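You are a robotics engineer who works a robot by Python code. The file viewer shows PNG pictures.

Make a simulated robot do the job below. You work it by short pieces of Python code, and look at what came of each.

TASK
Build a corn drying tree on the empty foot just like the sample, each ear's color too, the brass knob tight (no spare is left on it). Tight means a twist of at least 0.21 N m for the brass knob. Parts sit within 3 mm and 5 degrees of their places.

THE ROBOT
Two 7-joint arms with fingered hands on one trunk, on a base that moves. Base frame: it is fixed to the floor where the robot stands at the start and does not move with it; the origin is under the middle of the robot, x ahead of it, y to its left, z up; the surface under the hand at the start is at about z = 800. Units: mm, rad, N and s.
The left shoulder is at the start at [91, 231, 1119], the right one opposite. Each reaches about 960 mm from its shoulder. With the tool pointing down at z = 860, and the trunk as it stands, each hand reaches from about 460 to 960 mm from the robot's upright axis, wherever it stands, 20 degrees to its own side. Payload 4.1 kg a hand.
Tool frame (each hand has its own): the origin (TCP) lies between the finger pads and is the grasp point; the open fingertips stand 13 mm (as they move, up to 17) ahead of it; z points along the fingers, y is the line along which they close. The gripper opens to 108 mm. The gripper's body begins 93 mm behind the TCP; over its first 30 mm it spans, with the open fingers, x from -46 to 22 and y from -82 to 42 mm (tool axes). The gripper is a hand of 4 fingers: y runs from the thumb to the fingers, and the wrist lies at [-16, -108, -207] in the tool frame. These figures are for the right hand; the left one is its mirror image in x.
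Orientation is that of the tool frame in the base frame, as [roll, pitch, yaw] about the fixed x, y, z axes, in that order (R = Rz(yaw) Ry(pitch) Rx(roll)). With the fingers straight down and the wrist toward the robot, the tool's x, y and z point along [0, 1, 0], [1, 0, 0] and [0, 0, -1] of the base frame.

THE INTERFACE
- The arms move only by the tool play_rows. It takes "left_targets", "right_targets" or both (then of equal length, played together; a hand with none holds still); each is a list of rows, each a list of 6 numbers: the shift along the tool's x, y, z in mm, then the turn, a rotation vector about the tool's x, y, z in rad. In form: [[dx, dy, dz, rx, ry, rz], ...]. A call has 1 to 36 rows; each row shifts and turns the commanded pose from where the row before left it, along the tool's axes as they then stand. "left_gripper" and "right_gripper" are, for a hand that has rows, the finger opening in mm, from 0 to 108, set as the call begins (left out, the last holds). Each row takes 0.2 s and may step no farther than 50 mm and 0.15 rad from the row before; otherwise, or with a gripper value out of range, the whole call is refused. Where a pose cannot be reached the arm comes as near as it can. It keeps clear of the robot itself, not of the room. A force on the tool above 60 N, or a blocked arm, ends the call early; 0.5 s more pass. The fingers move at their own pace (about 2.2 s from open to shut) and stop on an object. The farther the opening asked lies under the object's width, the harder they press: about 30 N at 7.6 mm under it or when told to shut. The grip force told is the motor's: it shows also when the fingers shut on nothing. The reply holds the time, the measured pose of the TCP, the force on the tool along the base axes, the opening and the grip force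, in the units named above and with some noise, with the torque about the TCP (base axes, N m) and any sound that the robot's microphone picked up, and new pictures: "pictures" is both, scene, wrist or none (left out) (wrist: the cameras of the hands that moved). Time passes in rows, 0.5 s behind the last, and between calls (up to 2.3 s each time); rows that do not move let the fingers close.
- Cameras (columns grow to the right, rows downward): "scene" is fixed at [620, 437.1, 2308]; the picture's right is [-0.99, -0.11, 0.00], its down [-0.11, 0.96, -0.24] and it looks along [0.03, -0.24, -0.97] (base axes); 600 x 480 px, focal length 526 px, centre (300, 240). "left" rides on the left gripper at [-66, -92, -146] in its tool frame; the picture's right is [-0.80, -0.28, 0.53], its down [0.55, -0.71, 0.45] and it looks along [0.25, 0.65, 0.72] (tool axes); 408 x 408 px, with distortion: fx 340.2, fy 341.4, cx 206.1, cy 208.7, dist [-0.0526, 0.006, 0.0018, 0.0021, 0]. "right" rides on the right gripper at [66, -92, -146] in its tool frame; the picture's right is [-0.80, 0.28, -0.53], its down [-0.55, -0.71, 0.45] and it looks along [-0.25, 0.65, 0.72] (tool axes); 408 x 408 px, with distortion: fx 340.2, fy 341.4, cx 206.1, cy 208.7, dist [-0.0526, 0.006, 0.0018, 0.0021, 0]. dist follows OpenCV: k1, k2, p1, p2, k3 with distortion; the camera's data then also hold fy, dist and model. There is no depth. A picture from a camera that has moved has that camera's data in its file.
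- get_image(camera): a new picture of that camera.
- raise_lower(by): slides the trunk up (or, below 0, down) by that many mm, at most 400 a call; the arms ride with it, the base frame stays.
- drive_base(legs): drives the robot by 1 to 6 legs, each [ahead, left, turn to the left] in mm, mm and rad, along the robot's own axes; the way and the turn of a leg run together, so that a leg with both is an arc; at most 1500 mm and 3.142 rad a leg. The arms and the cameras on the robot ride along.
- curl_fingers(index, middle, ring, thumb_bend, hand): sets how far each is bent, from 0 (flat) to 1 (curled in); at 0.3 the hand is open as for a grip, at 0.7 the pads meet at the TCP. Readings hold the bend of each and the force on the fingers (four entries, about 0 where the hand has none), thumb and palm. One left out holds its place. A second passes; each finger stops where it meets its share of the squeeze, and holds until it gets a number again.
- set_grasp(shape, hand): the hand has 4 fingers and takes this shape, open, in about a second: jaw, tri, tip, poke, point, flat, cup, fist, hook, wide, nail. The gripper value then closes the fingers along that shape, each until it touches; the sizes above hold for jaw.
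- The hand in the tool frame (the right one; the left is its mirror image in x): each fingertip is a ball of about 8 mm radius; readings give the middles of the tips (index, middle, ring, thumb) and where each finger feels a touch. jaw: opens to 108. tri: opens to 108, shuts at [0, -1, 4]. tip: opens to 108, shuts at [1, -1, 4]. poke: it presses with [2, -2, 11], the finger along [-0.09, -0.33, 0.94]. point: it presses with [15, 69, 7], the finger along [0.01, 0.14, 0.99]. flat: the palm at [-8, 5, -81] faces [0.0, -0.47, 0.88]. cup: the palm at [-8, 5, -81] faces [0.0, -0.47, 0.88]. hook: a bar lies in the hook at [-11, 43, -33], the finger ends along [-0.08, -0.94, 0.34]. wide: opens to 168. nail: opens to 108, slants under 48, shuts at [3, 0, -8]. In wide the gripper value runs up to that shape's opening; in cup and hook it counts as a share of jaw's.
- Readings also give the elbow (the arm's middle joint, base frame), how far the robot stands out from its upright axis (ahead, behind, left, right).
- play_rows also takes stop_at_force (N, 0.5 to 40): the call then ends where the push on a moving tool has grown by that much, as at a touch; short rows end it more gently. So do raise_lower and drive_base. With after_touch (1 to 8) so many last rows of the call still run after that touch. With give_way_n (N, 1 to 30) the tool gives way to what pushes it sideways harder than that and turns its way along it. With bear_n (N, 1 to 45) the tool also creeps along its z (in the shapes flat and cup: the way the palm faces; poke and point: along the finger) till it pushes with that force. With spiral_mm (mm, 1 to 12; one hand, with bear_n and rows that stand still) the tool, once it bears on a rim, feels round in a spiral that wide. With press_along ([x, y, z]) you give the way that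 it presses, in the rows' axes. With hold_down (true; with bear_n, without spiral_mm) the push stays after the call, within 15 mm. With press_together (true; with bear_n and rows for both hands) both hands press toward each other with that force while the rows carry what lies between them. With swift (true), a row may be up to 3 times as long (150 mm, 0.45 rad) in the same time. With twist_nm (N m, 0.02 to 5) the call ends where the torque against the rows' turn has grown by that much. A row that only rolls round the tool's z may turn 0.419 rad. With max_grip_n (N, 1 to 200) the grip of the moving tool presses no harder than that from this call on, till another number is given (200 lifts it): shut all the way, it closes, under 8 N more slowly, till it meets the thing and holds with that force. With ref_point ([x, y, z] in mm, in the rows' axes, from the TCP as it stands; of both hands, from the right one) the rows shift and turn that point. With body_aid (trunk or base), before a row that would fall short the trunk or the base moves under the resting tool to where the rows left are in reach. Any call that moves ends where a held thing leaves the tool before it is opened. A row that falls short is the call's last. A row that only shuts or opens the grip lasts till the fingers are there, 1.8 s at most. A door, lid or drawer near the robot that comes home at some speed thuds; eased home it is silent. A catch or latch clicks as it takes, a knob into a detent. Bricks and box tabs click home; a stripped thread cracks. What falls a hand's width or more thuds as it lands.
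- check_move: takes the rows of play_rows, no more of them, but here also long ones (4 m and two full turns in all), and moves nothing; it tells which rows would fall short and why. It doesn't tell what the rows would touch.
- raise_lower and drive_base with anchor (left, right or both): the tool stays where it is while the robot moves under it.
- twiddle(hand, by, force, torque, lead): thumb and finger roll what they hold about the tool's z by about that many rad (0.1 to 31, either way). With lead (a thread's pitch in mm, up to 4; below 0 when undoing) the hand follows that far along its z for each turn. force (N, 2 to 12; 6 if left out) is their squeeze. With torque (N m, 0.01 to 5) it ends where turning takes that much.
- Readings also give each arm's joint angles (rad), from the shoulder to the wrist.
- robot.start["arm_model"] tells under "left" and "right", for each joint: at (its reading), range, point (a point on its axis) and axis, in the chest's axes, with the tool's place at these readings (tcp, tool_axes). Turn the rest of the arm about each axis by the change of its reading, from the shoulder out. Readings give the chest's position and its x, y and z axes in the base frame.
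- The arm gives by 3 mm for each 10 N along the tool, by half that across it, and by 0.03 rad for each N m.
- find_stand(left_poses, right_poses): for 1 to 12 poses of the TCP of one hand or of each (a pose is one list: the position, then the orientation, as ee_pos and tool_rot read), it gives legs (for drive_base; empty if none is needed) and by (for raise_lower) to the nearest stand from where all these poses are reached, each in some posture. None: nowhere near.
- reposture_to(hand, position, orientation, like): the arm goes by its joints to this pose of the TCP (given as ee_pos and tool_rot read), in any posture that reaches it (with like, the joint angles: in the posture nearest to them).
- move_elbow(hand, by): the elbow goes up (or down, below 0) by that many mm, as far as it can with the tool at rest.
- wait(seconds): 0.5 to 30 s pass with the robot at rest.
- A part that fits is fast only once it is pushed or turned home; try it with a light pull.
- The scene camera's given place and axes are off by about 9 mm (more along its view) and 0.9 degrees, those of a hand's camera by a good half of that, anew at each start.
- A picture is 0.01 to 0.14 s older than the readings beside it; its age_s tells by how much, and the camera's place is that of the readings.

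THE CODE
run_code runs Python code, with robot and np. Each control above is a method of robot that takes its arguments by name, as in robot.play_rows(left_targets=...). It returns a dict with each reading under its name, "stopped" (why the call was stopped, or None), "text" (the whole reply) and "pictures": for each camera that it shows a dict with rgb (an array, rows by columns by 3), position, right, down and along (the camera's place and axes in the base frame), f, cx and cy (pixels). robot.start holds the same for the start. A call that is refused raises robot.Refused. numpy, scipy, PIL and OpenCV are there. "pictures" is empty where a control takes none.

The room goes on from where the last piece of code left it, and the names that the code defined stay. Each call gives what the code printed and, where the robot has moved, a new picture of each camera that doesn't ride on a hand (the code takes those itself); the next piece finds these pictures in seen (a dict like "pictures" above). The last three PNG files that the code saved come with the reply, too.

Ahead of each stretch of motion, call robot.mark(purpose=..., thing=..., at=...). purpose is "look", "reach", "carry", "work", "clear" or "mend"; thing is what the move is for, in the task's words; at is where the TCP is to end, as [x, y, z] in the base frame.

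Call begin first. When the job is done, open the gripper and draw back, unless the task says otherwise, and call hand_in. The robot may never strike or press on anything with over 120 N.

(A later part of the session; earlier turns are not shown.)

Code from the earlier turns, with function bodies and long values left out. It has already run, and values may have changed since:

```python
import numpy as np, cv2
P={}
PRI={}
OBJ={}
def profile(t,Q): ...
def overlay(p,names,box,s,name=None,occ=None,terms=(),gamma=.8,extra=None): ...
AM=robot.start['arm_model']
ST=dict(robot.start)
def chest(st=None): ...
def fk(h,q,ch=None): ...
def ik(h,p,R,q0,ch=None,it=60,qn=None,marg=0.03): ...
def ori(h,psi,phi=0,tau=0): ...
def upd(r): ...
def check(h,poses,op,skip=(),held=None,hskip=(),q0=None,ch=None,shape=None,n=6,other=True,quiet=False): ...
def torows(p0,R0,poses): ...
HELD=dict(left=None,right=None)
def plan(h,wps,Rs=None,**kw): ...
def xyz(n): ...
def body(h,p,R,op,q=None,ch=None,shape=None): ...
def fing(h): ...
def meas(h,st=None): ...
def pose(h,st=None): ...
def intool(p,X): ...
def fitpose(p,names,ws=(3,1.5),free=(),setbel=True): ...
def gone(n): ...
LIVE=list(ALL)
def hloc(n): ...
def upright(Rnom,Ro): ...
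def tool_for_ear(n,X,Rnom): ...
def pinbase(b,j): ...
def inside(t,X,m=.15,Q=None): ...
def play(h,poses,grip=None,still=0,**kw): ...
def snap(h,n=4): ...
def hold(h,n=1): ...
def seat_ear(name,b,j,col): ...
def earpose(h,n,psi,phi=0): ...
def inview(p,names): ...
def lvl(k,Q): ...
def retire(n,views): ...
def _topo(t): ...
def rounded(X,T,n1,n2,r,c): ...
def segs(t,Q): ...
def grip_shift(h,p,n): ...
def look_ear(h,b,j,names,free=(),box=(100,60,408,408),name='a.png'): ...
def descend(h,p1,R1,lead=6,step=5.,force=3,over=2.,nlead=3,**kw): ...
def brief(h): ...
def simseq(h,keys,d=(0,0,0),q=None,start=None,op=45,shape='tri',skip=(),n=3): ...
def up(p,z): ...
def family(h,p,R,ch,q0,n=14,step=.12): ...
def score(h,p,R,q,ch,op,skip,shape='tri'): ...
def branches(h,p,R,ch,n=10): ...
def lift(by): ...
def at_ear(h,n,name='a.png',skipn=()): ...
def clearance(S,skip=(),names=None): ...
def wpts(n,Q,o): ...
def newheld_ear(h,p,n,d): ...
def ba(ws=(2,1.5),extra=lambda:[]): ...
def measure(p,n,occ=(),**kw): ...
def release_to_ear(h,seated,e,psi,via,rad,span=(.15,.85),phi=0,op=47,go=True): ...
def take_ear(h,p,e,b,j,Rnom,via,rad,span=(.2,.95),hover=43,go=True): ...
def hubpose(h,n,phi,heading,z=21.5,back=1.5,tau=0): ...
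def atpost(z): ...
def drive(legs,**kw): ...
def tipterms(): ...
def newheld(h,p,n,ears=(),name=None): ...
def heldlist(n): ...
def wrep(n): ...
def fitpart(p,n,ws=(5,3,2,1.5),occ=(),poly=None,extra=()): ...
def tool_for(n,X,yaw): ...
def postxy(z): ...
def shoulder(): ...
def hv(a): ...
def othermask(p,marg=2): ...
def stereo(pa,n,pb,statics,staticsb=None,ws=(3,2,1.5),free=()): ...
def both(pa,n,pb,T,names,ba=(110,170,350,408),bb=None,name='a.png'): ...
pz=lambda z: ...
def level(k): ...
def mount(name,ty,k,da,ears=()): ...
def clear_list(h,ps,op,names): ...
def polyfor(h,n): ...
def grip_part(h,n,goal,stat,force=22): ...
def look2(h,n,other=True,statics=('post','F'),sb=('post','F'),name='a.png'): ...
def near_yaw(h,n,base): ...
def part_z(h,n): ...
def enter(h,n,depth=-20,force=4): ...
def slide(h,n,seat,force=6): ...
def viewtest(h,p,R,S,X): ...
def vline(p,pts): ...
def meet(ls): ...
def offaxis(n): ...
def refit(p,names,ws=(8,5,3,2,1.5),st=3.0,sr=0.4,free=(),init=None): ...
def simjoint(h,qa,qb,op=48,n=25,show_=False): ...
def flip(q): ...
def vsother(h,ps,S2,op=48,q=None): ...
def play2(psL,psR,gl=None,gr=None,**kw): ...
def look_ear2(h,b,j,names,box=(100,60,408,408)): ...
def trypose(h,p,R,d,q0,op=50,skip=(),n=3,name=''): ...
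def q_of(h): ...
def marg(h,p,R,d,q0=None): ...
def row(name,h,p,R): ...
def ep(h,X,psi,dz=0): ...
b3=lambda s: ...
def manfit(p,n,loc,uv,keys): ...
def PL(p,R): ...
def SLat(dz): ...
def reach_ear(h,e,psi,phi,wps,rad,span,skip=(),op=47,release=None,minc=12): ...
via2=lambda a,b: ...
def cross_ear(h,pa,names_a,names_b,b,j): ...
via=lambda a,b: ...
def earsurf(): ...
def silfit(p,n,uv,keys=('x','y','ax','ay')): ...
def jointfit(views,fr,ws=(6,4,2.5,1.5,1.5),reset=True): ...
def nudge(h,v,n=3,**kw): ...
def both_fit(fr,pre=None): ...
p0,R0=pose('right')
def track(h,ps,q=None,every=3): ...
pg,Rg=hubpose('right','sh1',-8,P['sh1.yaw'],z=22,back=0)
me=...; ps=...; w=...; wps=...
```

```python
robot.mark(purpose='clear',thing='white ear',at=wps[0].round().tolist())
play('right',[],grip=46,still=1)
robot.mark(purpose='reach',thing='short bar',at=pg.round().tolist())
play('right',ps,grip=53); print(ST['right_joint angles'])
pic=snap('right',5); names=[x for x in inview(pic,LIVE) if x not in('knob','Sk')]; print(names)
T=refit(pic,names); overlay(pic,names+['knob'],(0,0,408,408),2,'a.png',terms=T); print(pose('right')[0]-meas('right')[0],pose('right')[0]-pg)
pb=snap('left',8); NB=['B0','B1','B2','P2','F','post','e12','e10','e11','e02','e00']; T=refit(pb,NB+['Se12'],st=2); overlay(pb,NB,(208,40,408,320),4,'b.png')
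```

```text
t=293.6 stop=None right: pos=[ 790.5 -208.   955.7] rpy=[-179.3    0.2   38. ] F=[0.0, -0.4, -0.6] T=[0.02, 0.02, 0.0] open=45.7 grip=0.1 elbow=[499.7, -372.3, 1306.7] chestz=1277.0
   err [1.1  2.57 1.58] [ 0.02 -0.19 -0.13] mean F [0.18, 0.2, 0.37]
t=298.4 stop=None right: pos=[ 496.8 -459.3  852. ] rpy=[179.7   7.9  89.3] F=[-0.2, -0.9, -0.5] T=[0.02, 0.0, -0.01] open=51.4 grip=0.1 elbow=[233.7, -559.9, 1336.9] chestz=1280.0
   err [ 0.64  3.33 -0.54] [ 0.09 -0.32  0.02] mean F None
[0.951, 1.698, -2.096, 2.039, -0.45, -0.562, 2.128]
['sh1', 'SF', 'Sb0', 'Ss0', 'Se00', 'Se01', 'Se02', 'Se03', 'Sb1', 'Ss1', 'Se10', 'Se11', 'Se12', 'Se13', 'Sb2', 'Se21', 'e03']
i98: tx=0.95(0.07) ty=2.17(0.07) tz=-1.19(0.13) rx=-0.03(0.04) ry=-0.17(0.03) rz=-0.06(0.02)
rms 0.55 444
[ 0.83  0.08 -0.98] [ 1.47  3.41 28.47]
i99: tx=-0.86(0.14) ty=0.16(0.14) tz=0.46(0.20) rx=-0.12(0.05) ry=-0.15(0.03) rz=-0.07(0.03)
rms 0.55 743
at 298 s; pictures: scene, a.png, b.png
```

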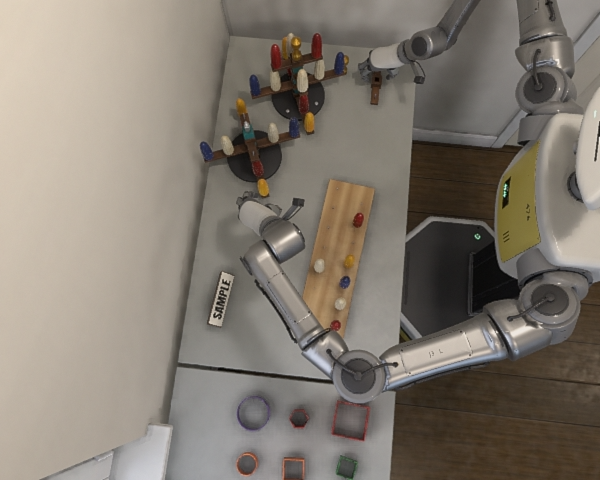

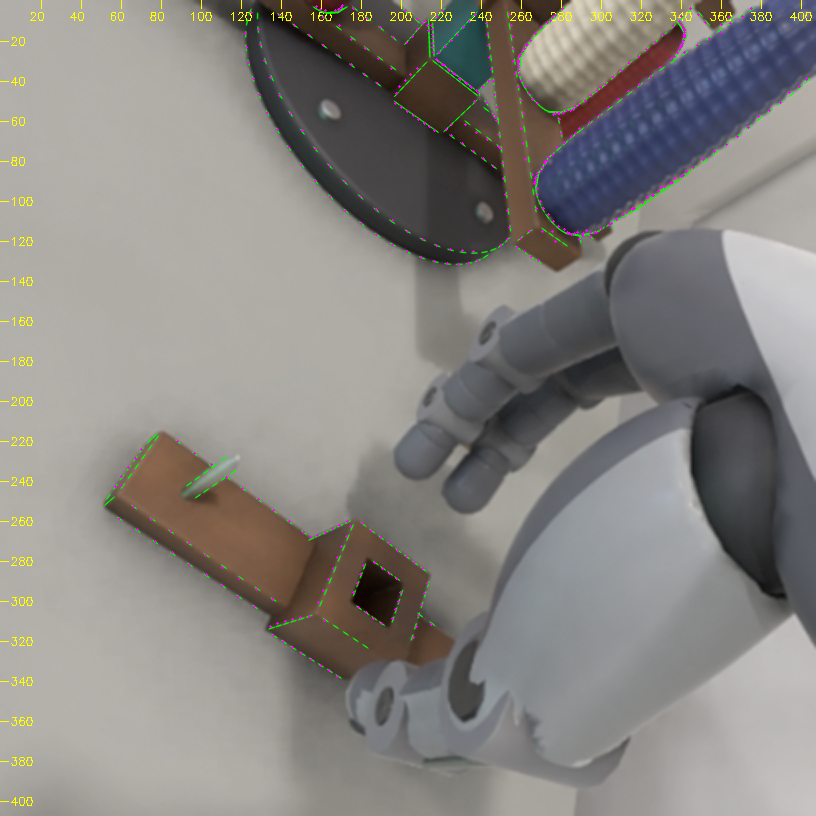

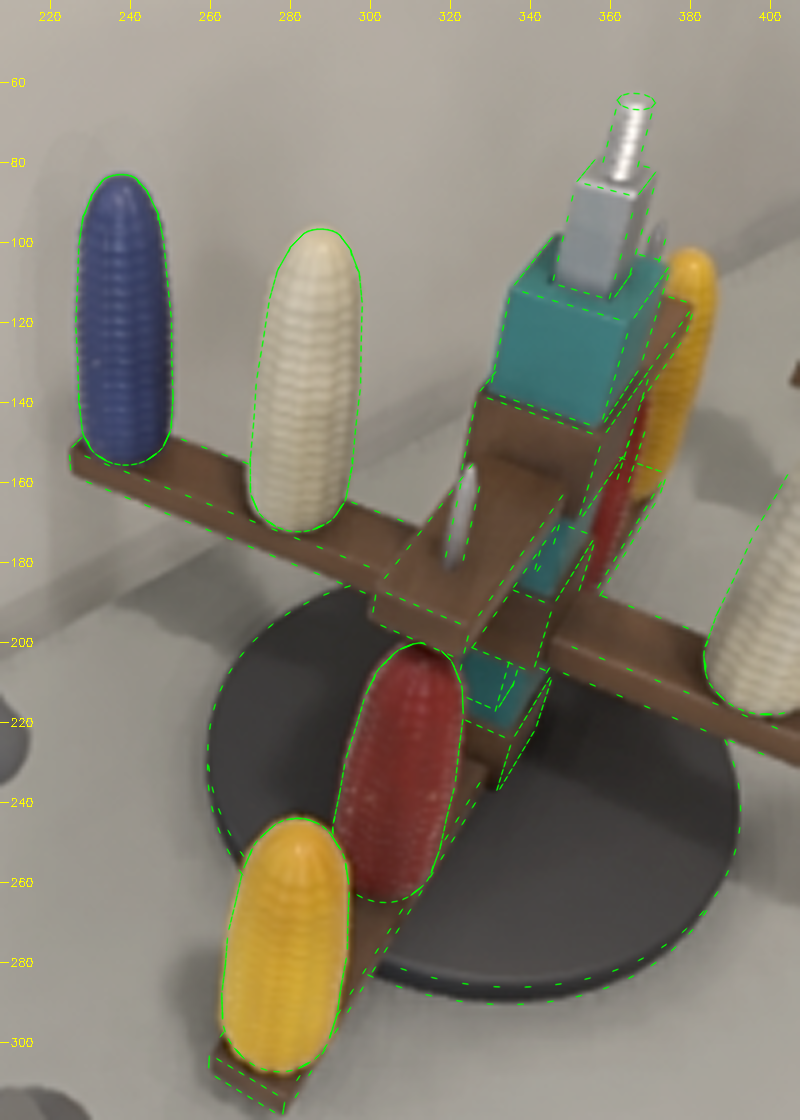

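```python
T,sd=fitpose(pic,names,(2,1.5),free=['sh1.x','sh1.y','sh1.yaw']); print(wrep('sh1'))
pg,Rg=hubpose('right','sh1',-8,P['sh1.yaw'],z=22,back=0)
p0,R0=pose('right')
ps=[(np.r_[pg[:2]+(p0-pg)[:2]*0.4,p0[2]-8],Rg),(up(pg,pg[2]+10),Rg),(up(pg,pg[2]+3),Rg),(pg,Rg)]
play('right',ps)
pic=snap('right',4); names=[x for x in inview(pic,LIVE) if x not in('knob','Sk')]; T=refit(pic,names,ws=(4,2,1.5),st=1.5); print(pose('right')[0]-pg)
pic,hr,f_=grip_part('right','sh1',pg,[x for x in names if x!='sh1'],force=22)
overlay(pic,[hr],(0,170,298,408),3,'a.png',terms=[f_])
```

```text
[ 495.91 -462.41  800.54] yaw 89.16 tilt [0. 0.]
t=299.5 stop=None right: pos=[ 495.1 -463.9  823.7] rpy=[179.7   7.9  89.3] F=[0.4, -0.1, 0.2] T=[0.01, -0.03, 0.02] open=51.4 grip=0.0 elbow=[244.9, -561.0, 1316.0] chestz=1280.0
   err [-0.81 -1.49  1.16] [ 0.09 -0.32  0.21] mean F None
i100: tx=-0.00(0.08) ty=-0.87(0.07) tz=-0.18(0.10) rx=0.03(0.04) ry=-0.27(0.03) rz=0.10(0.02)
rms 0.50 341
[-0.02 -1.75 -0.08]
t=301.6 stop=None right: pos=[ 496.3 -462.3  823.9] rpy=[179.7   7.9  89.3] F=[0.1, -1.1, 0.2] T=[0.0, 0.0, 0.03] open=24.6 grip=22.1 elbow=[243.0, -561.6, 1313.5] chestz=1280.0
   err [0.39 0.11 1.36] [0.02 0.02 0.03] mean F [0.0, -0.04, 0.23]
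   tips [[9.4, 19.9, 4.0], [-9.7, 18.7, 4.0], [-26.4, -6.7, -68.4], [-1.0, -23.3, 3.1]] ff [9.7, 11.3, 0.0, 0.0, 21.2, 0.0] {'right_touch': [[9.0, 14.9, 4.6], [-10.1, 15.6, 3.6], None, [-1.1, -16.6, 2.6]]}
was [ 495.91 -462.41  800.54] yaw 89.16 tilt [0. 0.] 
now [ 493.5  -461.88  800.77] yaw 87.86 tilt [0.09 0.05] rms 0.39 72
at 302 s; pictures: scene, a.png
```

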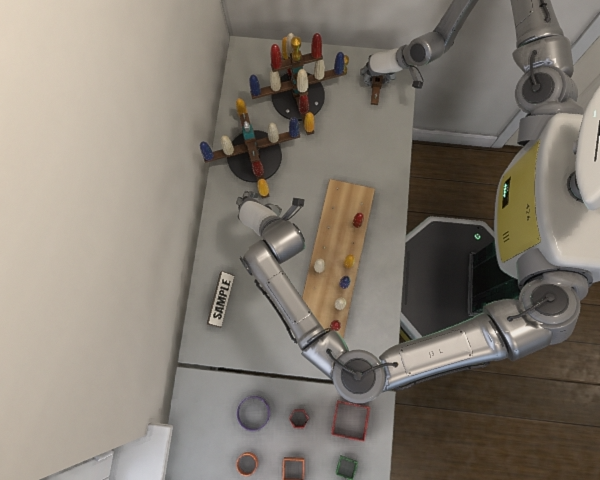

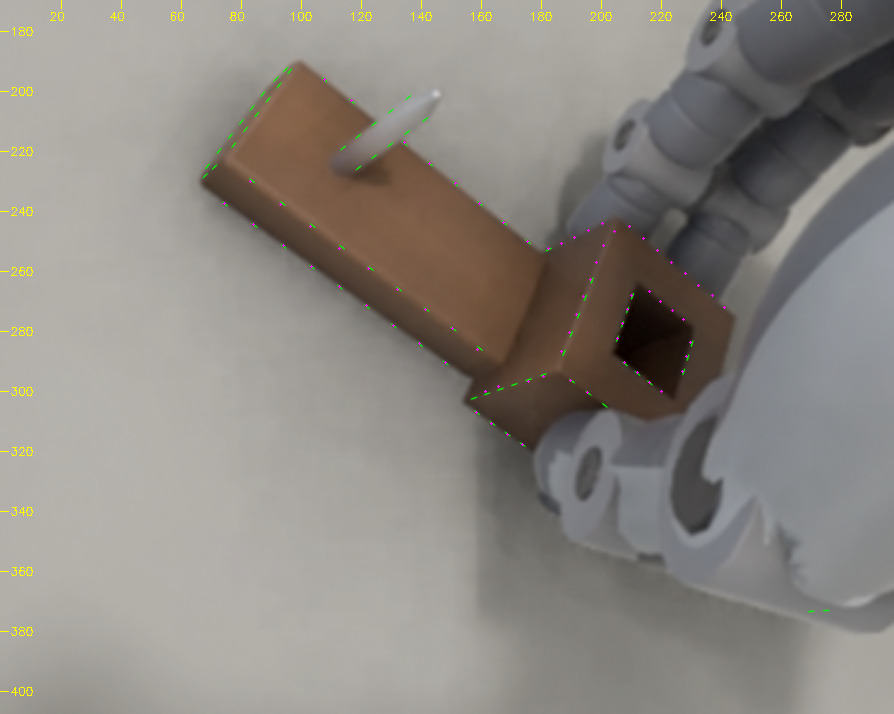

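```python
p0,R0=pose('right')
p1,R1=tool_for(hr,postxy(shoulder()+28),21.4)
wps=[up(p0,895),np.array([545,-290,930.]),np.array([660,-160,1060.]),up(p1,p1[2]+24),p1]
ps=plan('right',wps,R1,rad=[45,80,80,25],span=(0.35,0.88))
q,w,me=check('right',ps[2:],30,held=heldlist(hr),n=8); track('right',ps)
cm=robot.check_move(right_targets=torows(p0,R0,ps))['text'][:100]; print(cm)
good=all(v[0]>(6 if 'post' in k else 20) for k,v in w if 'table' not in k) and me<1 and cm.startswith('every')
p2,R2=tool_for(hr,postxy(level(3)),21.4); q2=trypose('right',p2,R2,(0,0,0),q,op=46,n=5); check('right',[(p2,R2)],46,q0=q2)
if good:
    robot.mark(purpose='carry',thing='short bar',at=p2.round().tolist())
    play('right',ps); fing('right')
    pa,pb=look2('right',hr,statics=('post','F','B2','B1','P2','e10','e12'),sb=('post','F','B2','B1','P2','B0','e00','e02','e12','e10')); print(wrep(hr),'off',xyz(hr)-postxy(shoulder()))
```

```text
20 rows, ikerr 0.1, q_end [ 1.6  0.6 -1.7  1.2  1.3 -1.7  2.1], elbow [ 544. -262. 1347.] | held/post:12@19, post:26@19fing, wally:31@0arm, Se13:42@1fing, Sb1:46@0fing, held/table:49@0, knob:51@0fing, held/P2:53@19
     0 [ 496. -462.  829.] [ 0.89  1.66 -2.07  1.99 -0.51 -0.57  2.19] [ 241. -562. 1320.] 0.0
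     3 [ 503. -436.  898.] [ 1.06  1.78 -2.11  2.21 -0.25 -0.61  1.92] [ 215. -561. 1360.] 0.0
     6 [ 536. -328.  925.] [ 1.19  1.59 -2.09  2.41  0.01 -0.97  1.82] [ 287. -548. 1338.] 0.0
     9 [ 587. -243.  977.] [ 1.41  1.31 -1.99  2.48  0.46 -1.37  2.  ] [ 394. -493. 1342.] 0.1
     12 [ 635. -192. 1029.] [ 1.58  1.08 -1.82  2.36  0.95 -1.6   2.25] [ 463. -422. 1370.] 0.0
     15 [ 709. -168. 1066.] [ 1.66  0.9  -1.72  2.    1.28 -1.71  2.34] [ 503. -357. 1384.] 0.0
     18 [ 818. -178. 1086.] [ 1.67  0.7  -1.71  1.44  1.37 -1.72  2.16] [ 534. -289. 1369.] 0.0
     21 [ 854. -182. 1067.] [ 1.64  0.62 -1.72  1.23  1.35 -1.66  2.06] [ 544. -262. 1347.] 0.0
every row is in reach
right fingertips at the last pose, as now bent (base frame): [[872.0, -197.0, 
 (0, 0, 0) err 0.0 marg 0.40 [ 1.6  0.6 -1.7  1.2  1.3 -1.6  2.1] [ 547. -257. 1316.] [('post', 14, 'f'), ('P2', 16, 'f'), ('B2', 33, 'f'), ('e10', 59, 'f'), ('e11', 60, 'f')]
1 rows, ikerr 0.0, q_end [ 1.6  0.6 -1.7  1.2  1.3 -1.6  2.1], elbow [ 547. -257. 1316.] | post:14@0fing, P2:16@0fing, B2:33@0fing, e10:59@0fing, e11:60@0fing, P1:69@0fing
   !! far off target
t=307.2 stop=None right: pos=[ 856.5 -181.  1063.1] rpy=[179.3   8.4  22.6] F=[-0.3, -0.5, -1.0] T=[-0.02, 0.0, 0.0] open=23.5 grip=22.1 elbow=[542.7, -264.4, 1344.8] chestz=1275.9
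   err [ 2.86  0.59 -4.4 ] [-0.42  0.4  -0.19] mean F None
   tips [[9.8, 18.7, 4.4], [-9.1, 19.4, 4.0], [-27.1, -3.4, -71.2], [-1.0, -23.3, 3.1]] ff [9.1, 10.7, 0.0, 0.1, 19.9, 0.0] {'right_touch': [[9.8, 14.3, 3.9], [-8.4, 15.1, 3.9], None, [-0.4, -17.6, 3.0]]}
rms 0.59 [('r', 'hr', 61), ('r', 'post', 21), ('r', 'F', 7), ('r', 'B2', 46), ('r', 'B1', 40), ('r', 'P2', 36), ('r', 'e10', 61), ('l', 'hr', 42), ('l', 'post', 30), ('l', 'F', 41), ('l', 'B2', 64), ('l', 'B1', 72), ('l', 'P2', 46), ('l', 'B0', 22), ('l', 'e00', 91), ('l', 'e02', 99), ('l', 'e12', 119), ('l', 'e10', 116)]
part from shoulder (post axes) [ 0.95 -2.41 23.24] yaw -0.15 tilt [ 0.94 -0.38] | in hand [np.float64(1.04), np.float64(2.68), np.float64(0.49), np.float64(0.69), np.float64(0.29), np.float64(-0.66), np.float64(0.07)]
[ 854.25 -181.39 1041.1 ] yaw 21.25 tilt [ 0.94 -0.38] off [ 1.76 -1.89 23.24]
at 307 s; pictures: scene, a.png
```

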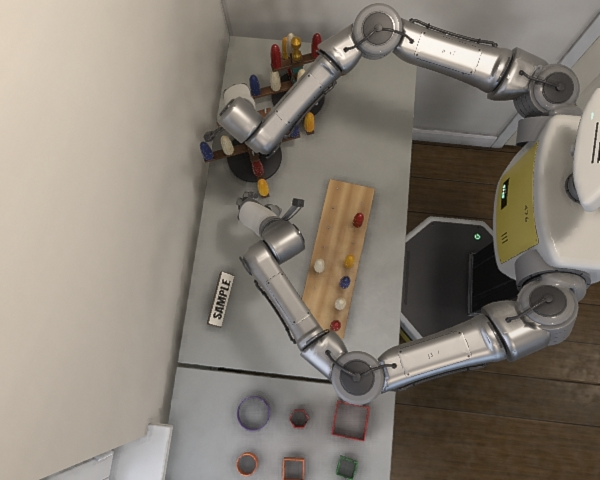

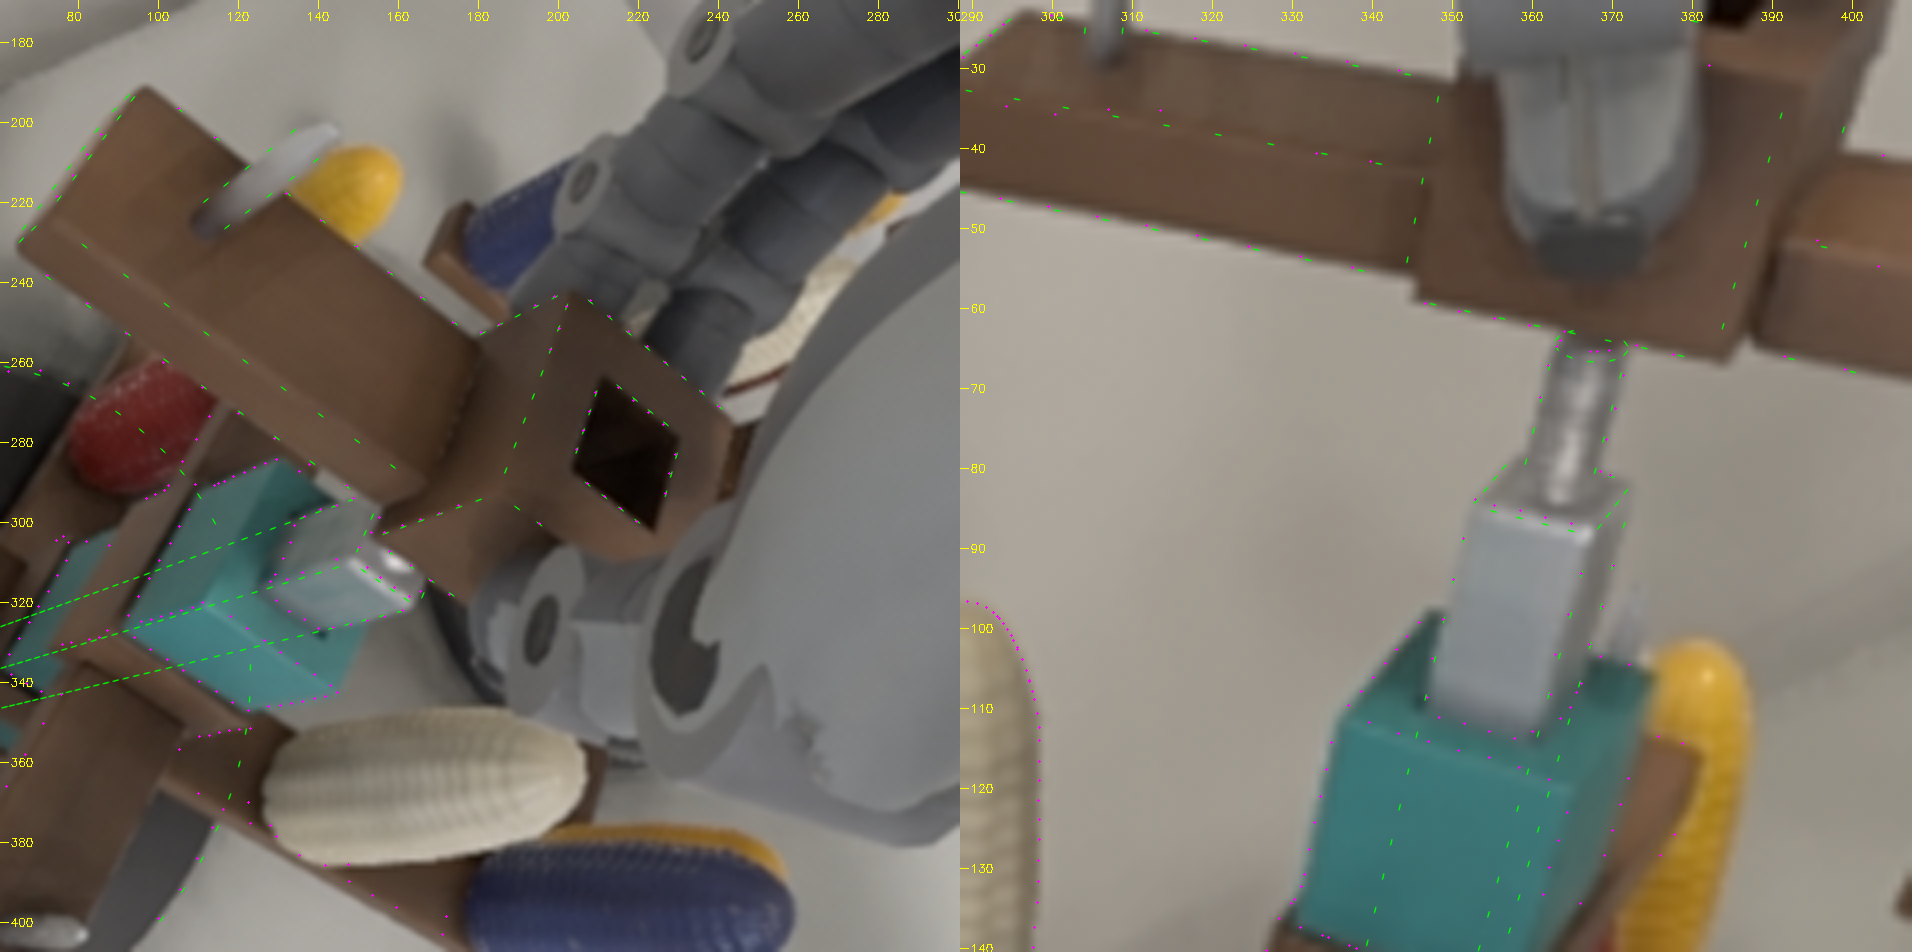

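```python
SA=('post','F','B2','B1','P2','e10','e12'); SB=('post','F','B2','B1','P2','B0','e00','e02','e12','e10')
ok=enter('right',hr,depth=3,force=4)
pa,pb=look2('right',hr,statics=SA,sb=SB); print(wrep(hr),'off',xyz(hr)-postxy(shoulder()))
if ok and offaxis(hr)<1.8:
    ok=enter('right',hr,depth=-15,force=4)
    if ok: print(slide('right',hr,level(3)))
    pa,pb=look2('right',hr,statics=SA,sb=SB); print(wrep(hr),'off',xyz(hr)-postxy(level(3)))
```

```text
t=308.7 stop=None right: pos=[ 854.2 -178.4 1043.5] rpy=[178.6   7.4  22.4] F=[-0.5, -0.9, 0.4] T=[0.0, 0.02, -0.01] open=23.5 grip=22.4 elbow=[544.9, -266.6, 1332.4] chestz=1275.9
   err [0.99 3.65 1.24] [-0.18 -0.23  0.36] mean F None
   bottom from shoulder 3.0
rms 0.60 [('r', 'hr', 62), ('r', 'post', 6), ('r', 'F', 7), ('r', 'B2', 54), ('r', 'B1', 55), ('r', 'P2', 49), ('r', 'e10', 72), ('l', 'hr', 55), ('l', 'post', 14), ('l', 'F', 41), ('l', 'B2', 61), ('l', 'B1', 75), ('l', 'P2', 46), ('l', 'B0', 23), ('l', 'e00', 90), ('l', 'e02', 99), ('l', 'e12', 119), ('l', 'e10', 115)]
part from shoulder (post axes) [-0.61 -0.59  3.25] yaw 0.67 tilt [-0.58  0.09] | in hand [np.float64(0.97), np.float64(2.55), np.float64(0.19), np.float64(0.82), np.float64(-0.17), np.float64(-0.42), np.float64(0.07)]
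[ 852.13 -180.27 1021.11] yaw 22.07 tilt [-0.58  0.09] off [-0.36 -0.77  3.25]
t=310.4 stop=None right: pos=[ 855.4 -179.5 1024.3] rpy=[179.2   8.   22. ] F=[0.2, 0.2, -0.2] T=[0.0, -0.04, -0.02] open=23.5 grip=22.0 elbow=[543.8, -260.5, 1325.6] chestz=1275.9
   err [ 2.17  2.38 -0.27] [0.37 0.11 0.13] mean F None
   bottom from shoulder -15.0
t=312.2 stop=stopped in row 5 (right hand): the force on the tool changed right: pos=[ 854.6 -178.8 1013.9] rpy=[179.2   8.   22. ] F=[1.2, -1.8, 1.8] T=[-0.05, 0.02, -0.02] open=24.1 grip=22.1 elbow=[544.3, -258.5, 1316.7] chestz=1275.9
   err [1.37 3.08 4.89] [0.37 0.11 0.13] mean F None
   above seat 0.2
True
rms 0.53 [('r', 'hr', 61), ('r', 'post', 10), ('r', 'F', 6), ('r', 'B2', 59), ('r', 'B1', 71), ('r', 'P2', 21), ('r', 'e10', 64), ('l', 'hr', 68), ('l', 'F', 41), ('l', 'B2', 55), ('l', 'B1', 73), ('l', 'P2', 22), ('l', 'B0', 22), ('l', 'e00', 87), ('l', 'e02', 99), ('l', 'e12', 119), ('l', 'e10', 116)]
part from shoulder (post axes) [  0.05  -0.28 -25.84] yaw 0.26 tilt [-0.56  0.89] | in hand [np.float64(1.13), np.float64(2.48), np.float64(0.26), np.float64(-0.52), np.float64(-0.3), np.float64(-0.54), np.float64(0.07)]
[ 852.63 -179.74  992.02] yaw 21.66 tilt [-0.56  0.89] off [ 0.15 -0.24 -0.28]
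at 312 s; pictures: scene, a.png
```

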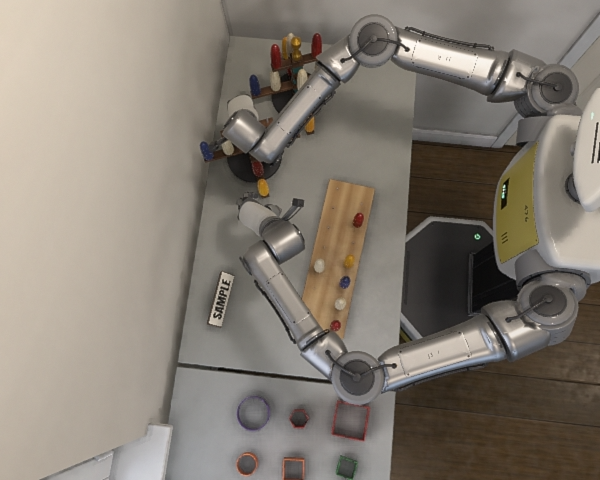

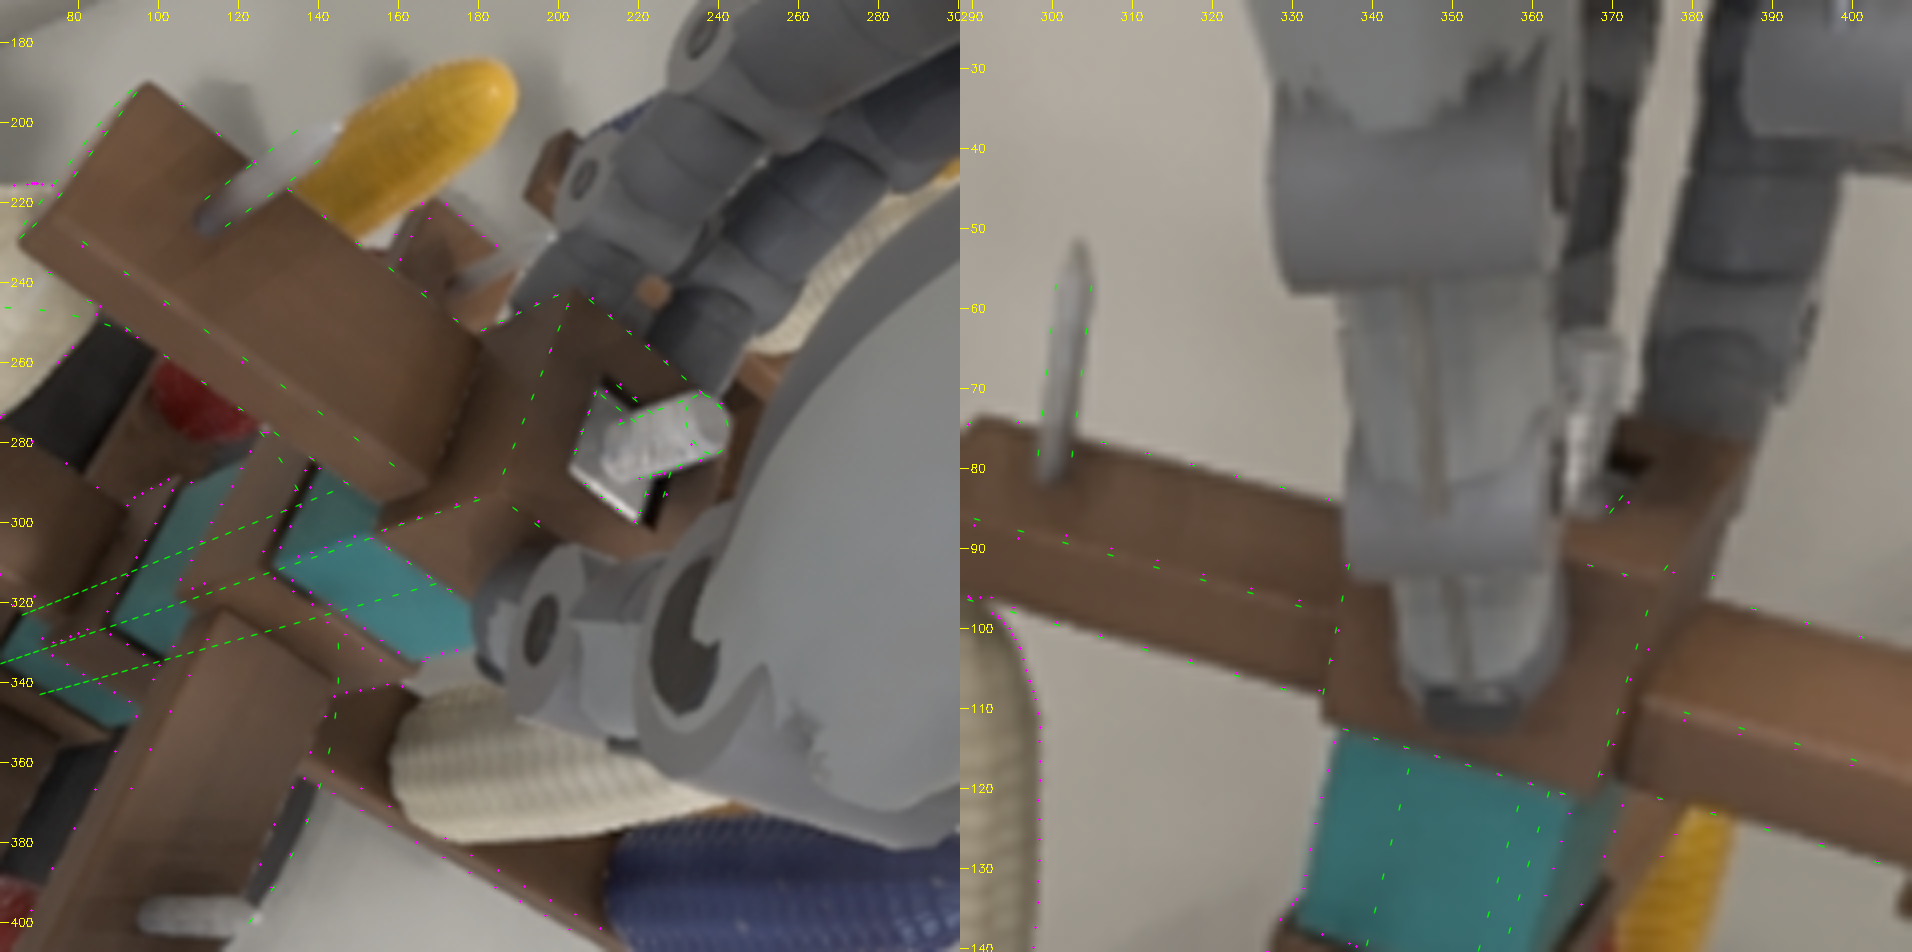

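```python
mount('B3','short',3,0); HELD['right']=None
print(OBJ['knob']['t'],xyz('knob'),xyz('Sk'),xyz('Se13'),{k:(round(P[k],2),PRI[k][1]) for k in P if k.startswith(('knob','kn','Sk'))})
try: print(np.array(profile(OBJ['knob']['t'],P)).round(1).tolist())
except Exception as e: print(e)
kp=xyz('knob')
def trypose2(h,p,R,q0,op,shape,skip=(),n=5,name=''):
    q,e,a,pts=ik(h,p,R,np.array(q0,float),it=250)
    S,nf=body(h,p,R,op,q,None,shape); cl=clearance(S,skip); rg=AM[h]['rg']; jm=min((q-rg[:,0]).min(),(rg[:,1]-q).min())
    print(name,'err %.1f marg %.2f'%(e+100*a,jm),q.round(1),pts[3].round(),[(k,round(v.min()),((S[v.argmin(),:3]-p)@R).round().astype(int).tolist()) for k,v in sorted(cl.items(),key=lambda x:x[1].min())[:n]])
    return q
for psi in (45,60,75,90,105):
    trypose2('right',kp+[0,0,69],ori('right',psi),[1.1,1.6,-2,1.9,0.3,-0.5,1.3],46,'tip',skip=('knob',),n=4,name=str(psi))
```

```text
knob [ 604.17 -496.27  800.54] [ 739.17 -396.   1021.32] [ 618.39 -443.74  888.5 ] {'knob.x': (np.float64(604.17), 5), 'knob.y': (np.float64(-496.27), 5), 'knob.z0': (np.float64(-0.0), 0.01), 'knob.r0': (np.float64(12.13), 2), 'knob.z1': (np.float64(14.51), 5), 'knob.r1': (np.float64(12.52), 2), 'knob.z2': (np.float64(23.25), 5), 'knob.r2': (np.float64(6.88), 2), 'knob.z3': (np.float64(49.17), 2), 'knob.r3': (np.float64(6.26), 2), 'knob.z4': (np.float64(55.42), 2), 'knob.r4': (np.float64(12.99), 2), 'knob.z5': (np.float64(73.12), 5), 'knob.r5': (np.float64(13.07), 2), 'knob.z6': (np.float64(82.43), 5), 'knob.r6': (np.float64(3.71), 2), 'knob.z7': (np.float64(84.27), 5), 'knob.r7': (np.float64(0.73), 2)}
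[[-0.0, 14.5, 23.3, 49.2, 55.4, 73.1, 82.4, 84.3], [12.1, 12.5, 6.9, 6.3, 13.0, 13.1, 3.7, 0.7]]
45 err 0.0 marg 0.52 [ 1.   1.6 -1.8  2.   0.4 -0.9  2.2] [ 286. -550. 1302.] [('Se13', 11, [5, -18, -104]), ('Sb1', 23, [-1, -39, -25]), ('wally', 43, [-263, -187, -432]), ('table', 57, [9, 31, 4])]
60 err 0.0 marg 0.56 [ 0.9  1.6 -1.8  2.   0.2 -0.7  2. ] [ 269. -555. 1309.] [('Se13', 14, [6, -8, -98]), ('Sb1', 31, [-2, -36, -11]), ('wally', 38, [-219, -261, -439]), ('table', 57, [9, 31, 4])]
75 err 0.0 marg 0.63 [ 0.9  1.6 -1.8  1.9  0.1 -0.5  1.9] [ 256. -558. 1312.] [('Se13', 16, [6, 3, -92]), ('wally', 35, [-150, -320, -442]), ('Sb1', 36, [10, 31, 4]), ('Se11', 54, [12, 40, -57])]
90 err 0.0 marg 0.73 [ 0.8  1.6 -1.7  1.8  0.  -0.2  1.8] [ 246. -561. 1309.] [('Se13', 14, [6, 13, -86]), ('Sb1', 28, [10, 31, 4]), ('wally', 32, [-64, -358, -439]), ('Se11', 42, [11, 52, -38])]
105 err 0.0 marg 0.81 [ 0.8  1.6 -1.6  1.7  0.1  0.   1.5] [ 246. -561. 1305.] [('Se13', 9, [6, 24, -80]), ('Sb1', 18, [10, 49, -18]), ('Se11', 32, [11, 53, -32]), ('wally', 32, [30, -362, -435])]
at 312 s; pictures: none, as the robot has not moved
```

```python
p0,R0=pose('right')
ps=plan('right',[p0+[0,0,45],p0+[-45,0,72]],ori('right',30,-4),rad=25,span=(0.4,1))
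q,w,me=check('right',ps,50,n=6)
if w[0][1][0]>4:
    robot.mark(purpose='clear',thing='short bar',at=ps[-1][0].round().tolist())
    play('right',[],grip=48,still=1); play('right',ps)
    kp=xyz('knob'); Rk=ori('right',68)
    robot.mark(purpose='reach',thing='brass knob',at=(kp+[0,0,70]).round().tolist())
    r=upd(robot.set_grasp(shape='tip',hand='right')); brief('right'); fing('right')
    hov=kp+[0,0,108]-14*hv(68)
    wps=[np.array([660,-175,1040.]),np.array([560,-285,950.]),np.array([515,-420,950.]),np.array([540,-510,935.]),hov]
    ps=plan('right',wps,Rk,rad=[70,70,60,45],span=(0,0.6))
    ops=[max(46,108-10*i) for i in range(len(ps))]
    q,w,me=check('right',ps,ops,n=8); track('right',ps); print(robot.check_move(right_targets=torows(*pose('right'),ps))['text'][:60])
    pb=snap('left',8); NB=['B0','B1','B2','B3','P2','F','post','e12','e10','e11','e02','e00']; othermask(pb)
    fr=['B1.yaw','B2.yaw','B3.yaw','B3.x','B3.y','P2.yaw']; PRI['B3.yaw']=(0,2.5)
    T=jointfit([(pb,NB+['Se12'])],fr,ws=(3,2,1.5)); overlay(pb,NB,(208,20,408,300),4,'b.png')
```

```text
6 rows, ikerr 0.1, q_end [ 1.7  0.8 -1.7  1.6  1.3 -1.6  2.2], elbow [ 519. -326. 1377.] | B3:6@0fing, post:15@0fing, P2:21@0fing, B2:37@0fing, e11:63@0fing, e10:64@0fing
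t=313.7 stop=None right: pos=[ 854.8 -178.1 1014.1] rpy=[179.2   8.   22.1] F=[0.3, -0.4, -0.6] T=[0.03, 0.03, 0.0] open=48.1 grip=0.0 elbow=[544.3, -258.5, 1316.7] chestz=1275.9
   err [1.75 3.75 0.45] [ 0.1  -0.   -0.13] mean F [0.52, -0.63, 0.51]
t=315.4 stop=None right: pos=[ 810.4 -180.2 1085.2] rpy=[179.8   4.   29.9] F=[-0.2, 0.5, 0.8] T=[0.01, -0.04, -0.01] open=48.4 grip=0.0 elbow=[516.3, -326.1, 1375.1] chestz=1275.0
   err [ 2.35  1.65 -0.45] [-0.18 -0.09 -0.13] mean F None
t=316.3 stop=None right: pos=[ 808.7 -179.9 1085.7] rpy=[179.9   4.   29.9] F=[-1.3, -0.4, 0.0] T=[0.01, 0.0, -0.01] open=104.9 grip=0.0 elbow=[516.8, -326.6, 1378.0] chestz=1275.0
   tips [[0.5, 61.4, 3.4], [-10.1, -4.1, -46.9], [-26.8, -7.5, -59.2], [-7.3, -60.9, 2.1]] ff [0.1, 0.0, 0.0, 0.1, 0.1, 0.1] {}
19 rows, ikerr 0.1, q_end [ 1.5  1.7 -2.4  1.9  0.1 -0.5  2.1], elbow [ 271. -546. 1371.] | Se13:23@13fing, knob:25@17fing, B3:28@2fing, wally:38@14arm, Sb1:50@17fing, e13:53@5fing, post:56@1fing, Se02:72@8fing
     0 [ 802. -182. 1084.] [ 1.68  0.83 -1.71  1.66  1.29 -1.63  2.19] [ 517. -330. 1377.] 0.1
     3 [ 725. -178. 1060.] [ 1.65  0.96 -1.73  2.02  1.2  -1.62  2.33] [ 494. -375. 1379.] 0.0
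     6 [ 628. -211. 1011.] [ 1.53  1.18 -1.85  2.4   0.84 -1.53  2.34] [ 440. -450. 1358.] 0.0
     9 [ 563. -293.  958.] [ 1.59  1.43 -2.35  2.48  0.29 -1.17  2.29] [ 357. -509. 1377.] 0.1
     12 [ 525. -402.  949.] [ 1.54  1.77 -2.45  2.39  0.09 -0.86  2.08] [ 231. -552. 1383.] 0.0
     15 [ 554. -504.  929.] [ 1.51  1.8  -2.45  2.08  0.08 -0.53  2.04] [ 220. -553. 1382.] 0.0
     18 [ 599. -509.  909.] [ 1.47  1.66 -2.41  1.93  0.08 -0.48  2.14] [ 271. -546. 1371.] 0.0
every row is in reach
right fingertips at the last pose, as 
i108: tx=-0.08(0.15) ty=-0.10(0.14) tz=0.13(0.20) rx=0.01(0.05) ry=-0.05(0.04) rz=0.02(0.03)
B1: yaw=0.27(0.06)
B2: yaw=-1.16(0.14)
B3: yaw=-0.80(0.22) x=-0.28(0.13) y=0.41(0.14)
P2: yaw=-1.56(0.55)
rms 0.50 805
at 316 s; pictures: scene, b.png
```

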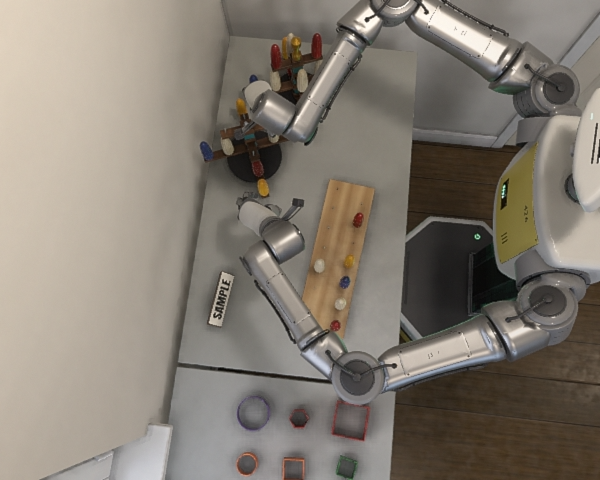

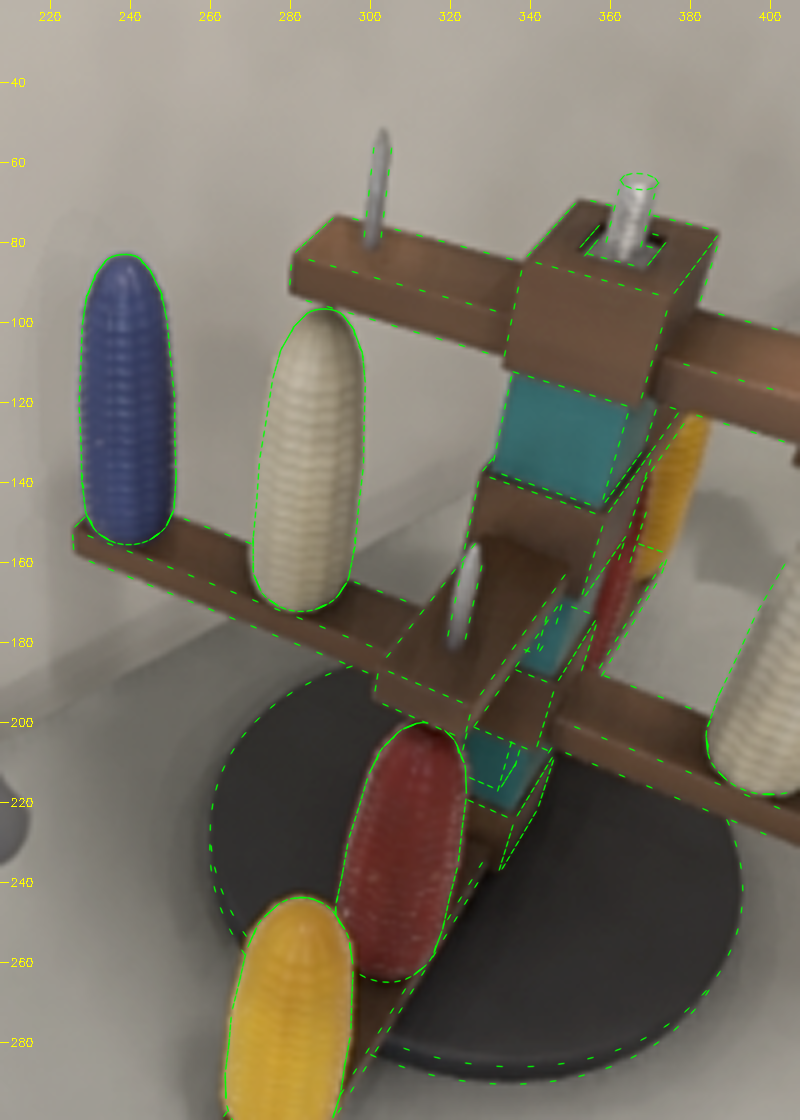

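```python
play('right',ps,grip=46); fing('right'); print(ST['right_joint angles'])
pic=snap('right',6); names=[x for x in inview(pic,LIVE) if x not in('knob','Sk')]; print(names)
T=refit(pic,names); overlay(pic,names+['knob'],(0,0,408,408),2,'a.png',terms=T); print(pose('right')[0]-meas('right')[0],pose('right')[0]-hov)
overlay(pic,['knob'],(60,210,280,408),4,'b.png')
```

```text
!! far off target
t=321.3 stop=None right: pos=[ 600.2 -504.5  910.2] rpy=[-179.9    0.2   67.8] F=[0.8, 0.3, 0.8] T=[-0.04, -0.02, -0.02] open=45.8 grip=0.1 elbow=[253.6, -551.8, 1348.3] chestz=1277.4
   err [1.27 4.75 1.66] [-0.16  0.22 -0.16] mean F None
   tips [[0.0, 31.2, 4.5], [-10.6, -4.1, -50.7], [-26.8, -7.5, -59.2], [-3.0, -31.1, 3.1]] ff [0.0, 0.0, 0.0, 0.0, 0.1, 0.0] {}
[1.161, 1.686, -2.03, 1.967, 0.216, -0.548, 1.953]
['SF', 'Sb0', 'Ss0', 'Se00', 'Se01', 'Se03', 'Sb1', 'Ss1', 'Se10', 'Se11', 'Se12', 'Se13', 'Sb2', 'Se21', 'e03']
i109: tx=-0.72(0.06) ty=-0.83(0.04) tz=-0.93(0.07) rx=0.01(0.03) ry=-0.31(0.02) rz=-0.03(0.02)
rms 0.60 524
[-0.52 -0.83 -1.09] [0.75 3.92 0.57]
at 321 s; pictures: scene, a.png, b.png
```

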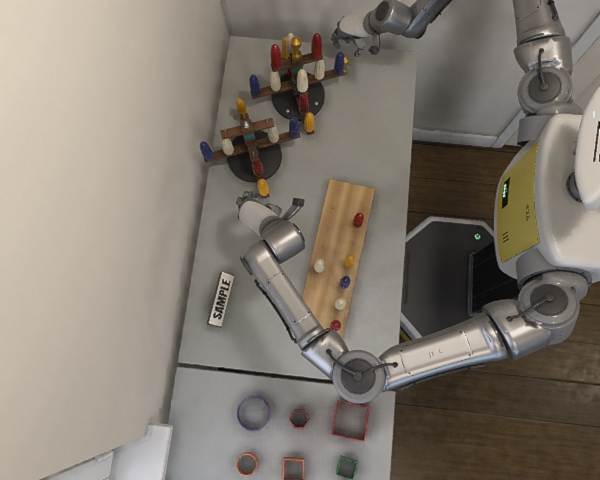

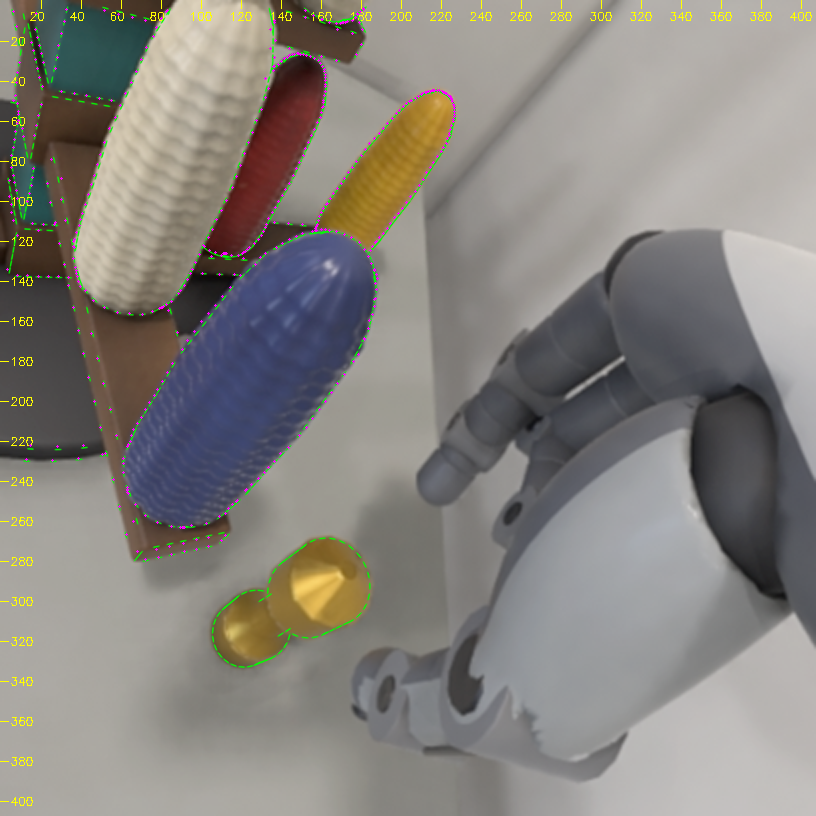

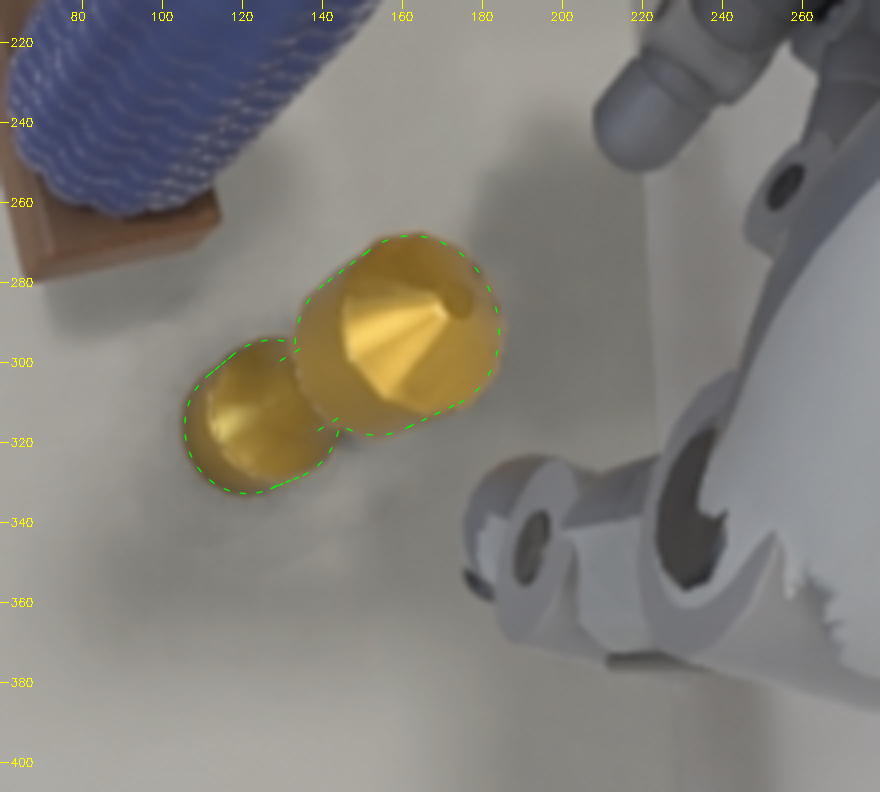

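```python
T,sd=fitpose(pic,names+['knob'],(2,1.5),free=['knob.x','knob.y']); kp=xyz('knob'); print(kp)
pg=kp+[0,0,70]-Rk@np.array([-0.6,-1.0,0])
ps=plan('right',[pg+[0,0,16],pg],Rk,rad=12,v=14,acc=5)
q,w,me=check('right',ps,46,n=5)
play('right',ps)
pic=snap('right',6); names=[x for x in inview(pic,LIVE) if x not in('Sk',)]
T=refit(pic,names,ws=(5,3,2,1.5),st=2); overlay(pic,names,(0,0,408,408),2,'a.png',terms=T); print(pose('right')[0]-meas('right')[0],pose('right')[0]-pg,'knob in tool',intool(pic,kp+[0,0,66]),intool(pic,kp))
```

```text
[ 604.22 -495.96  800.54]
6 rows, ikerr 0.1, q_end [ 1.1  1.6 -2.   1.9  0.1 -0.5  2.1], elbow [ 275. -553. 1325.] | knob:9@5fing, Se13:14@5hand, Sb1:34@4fing, wally:38@0arm, Se11:58@5fing
t=322.7 stop=None right: pos=[ 606.  -495.1  871. ] rpy=[-179.6   -0.1   68.1] F=[-0.2, 0.4, -0.3] T=[0.01, 0.01, -0.01] open=45.8 grip=0.0 elbow=[277.2, -553.2, 1326.0] chestz=1279.3
   err [0.63 0.68 0.46] [0.22 0.38 0.07] mean F None
i110: tx=-0.56(0.04) ty=-0.57(0.04) tz=-0.47(0.04) rx=0.14(0.02) ry=0.07(0.02) rz=0.04(0.01)
rms 0.60 486
[-1.17 -1.38 -1.05] [-0.54 -0.7  -0.59] knob in tool [ 0.24 -0.75  3.41] [ 0.07 -0.5  69.41]
at 323 s; pictures: scene, a.png
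```

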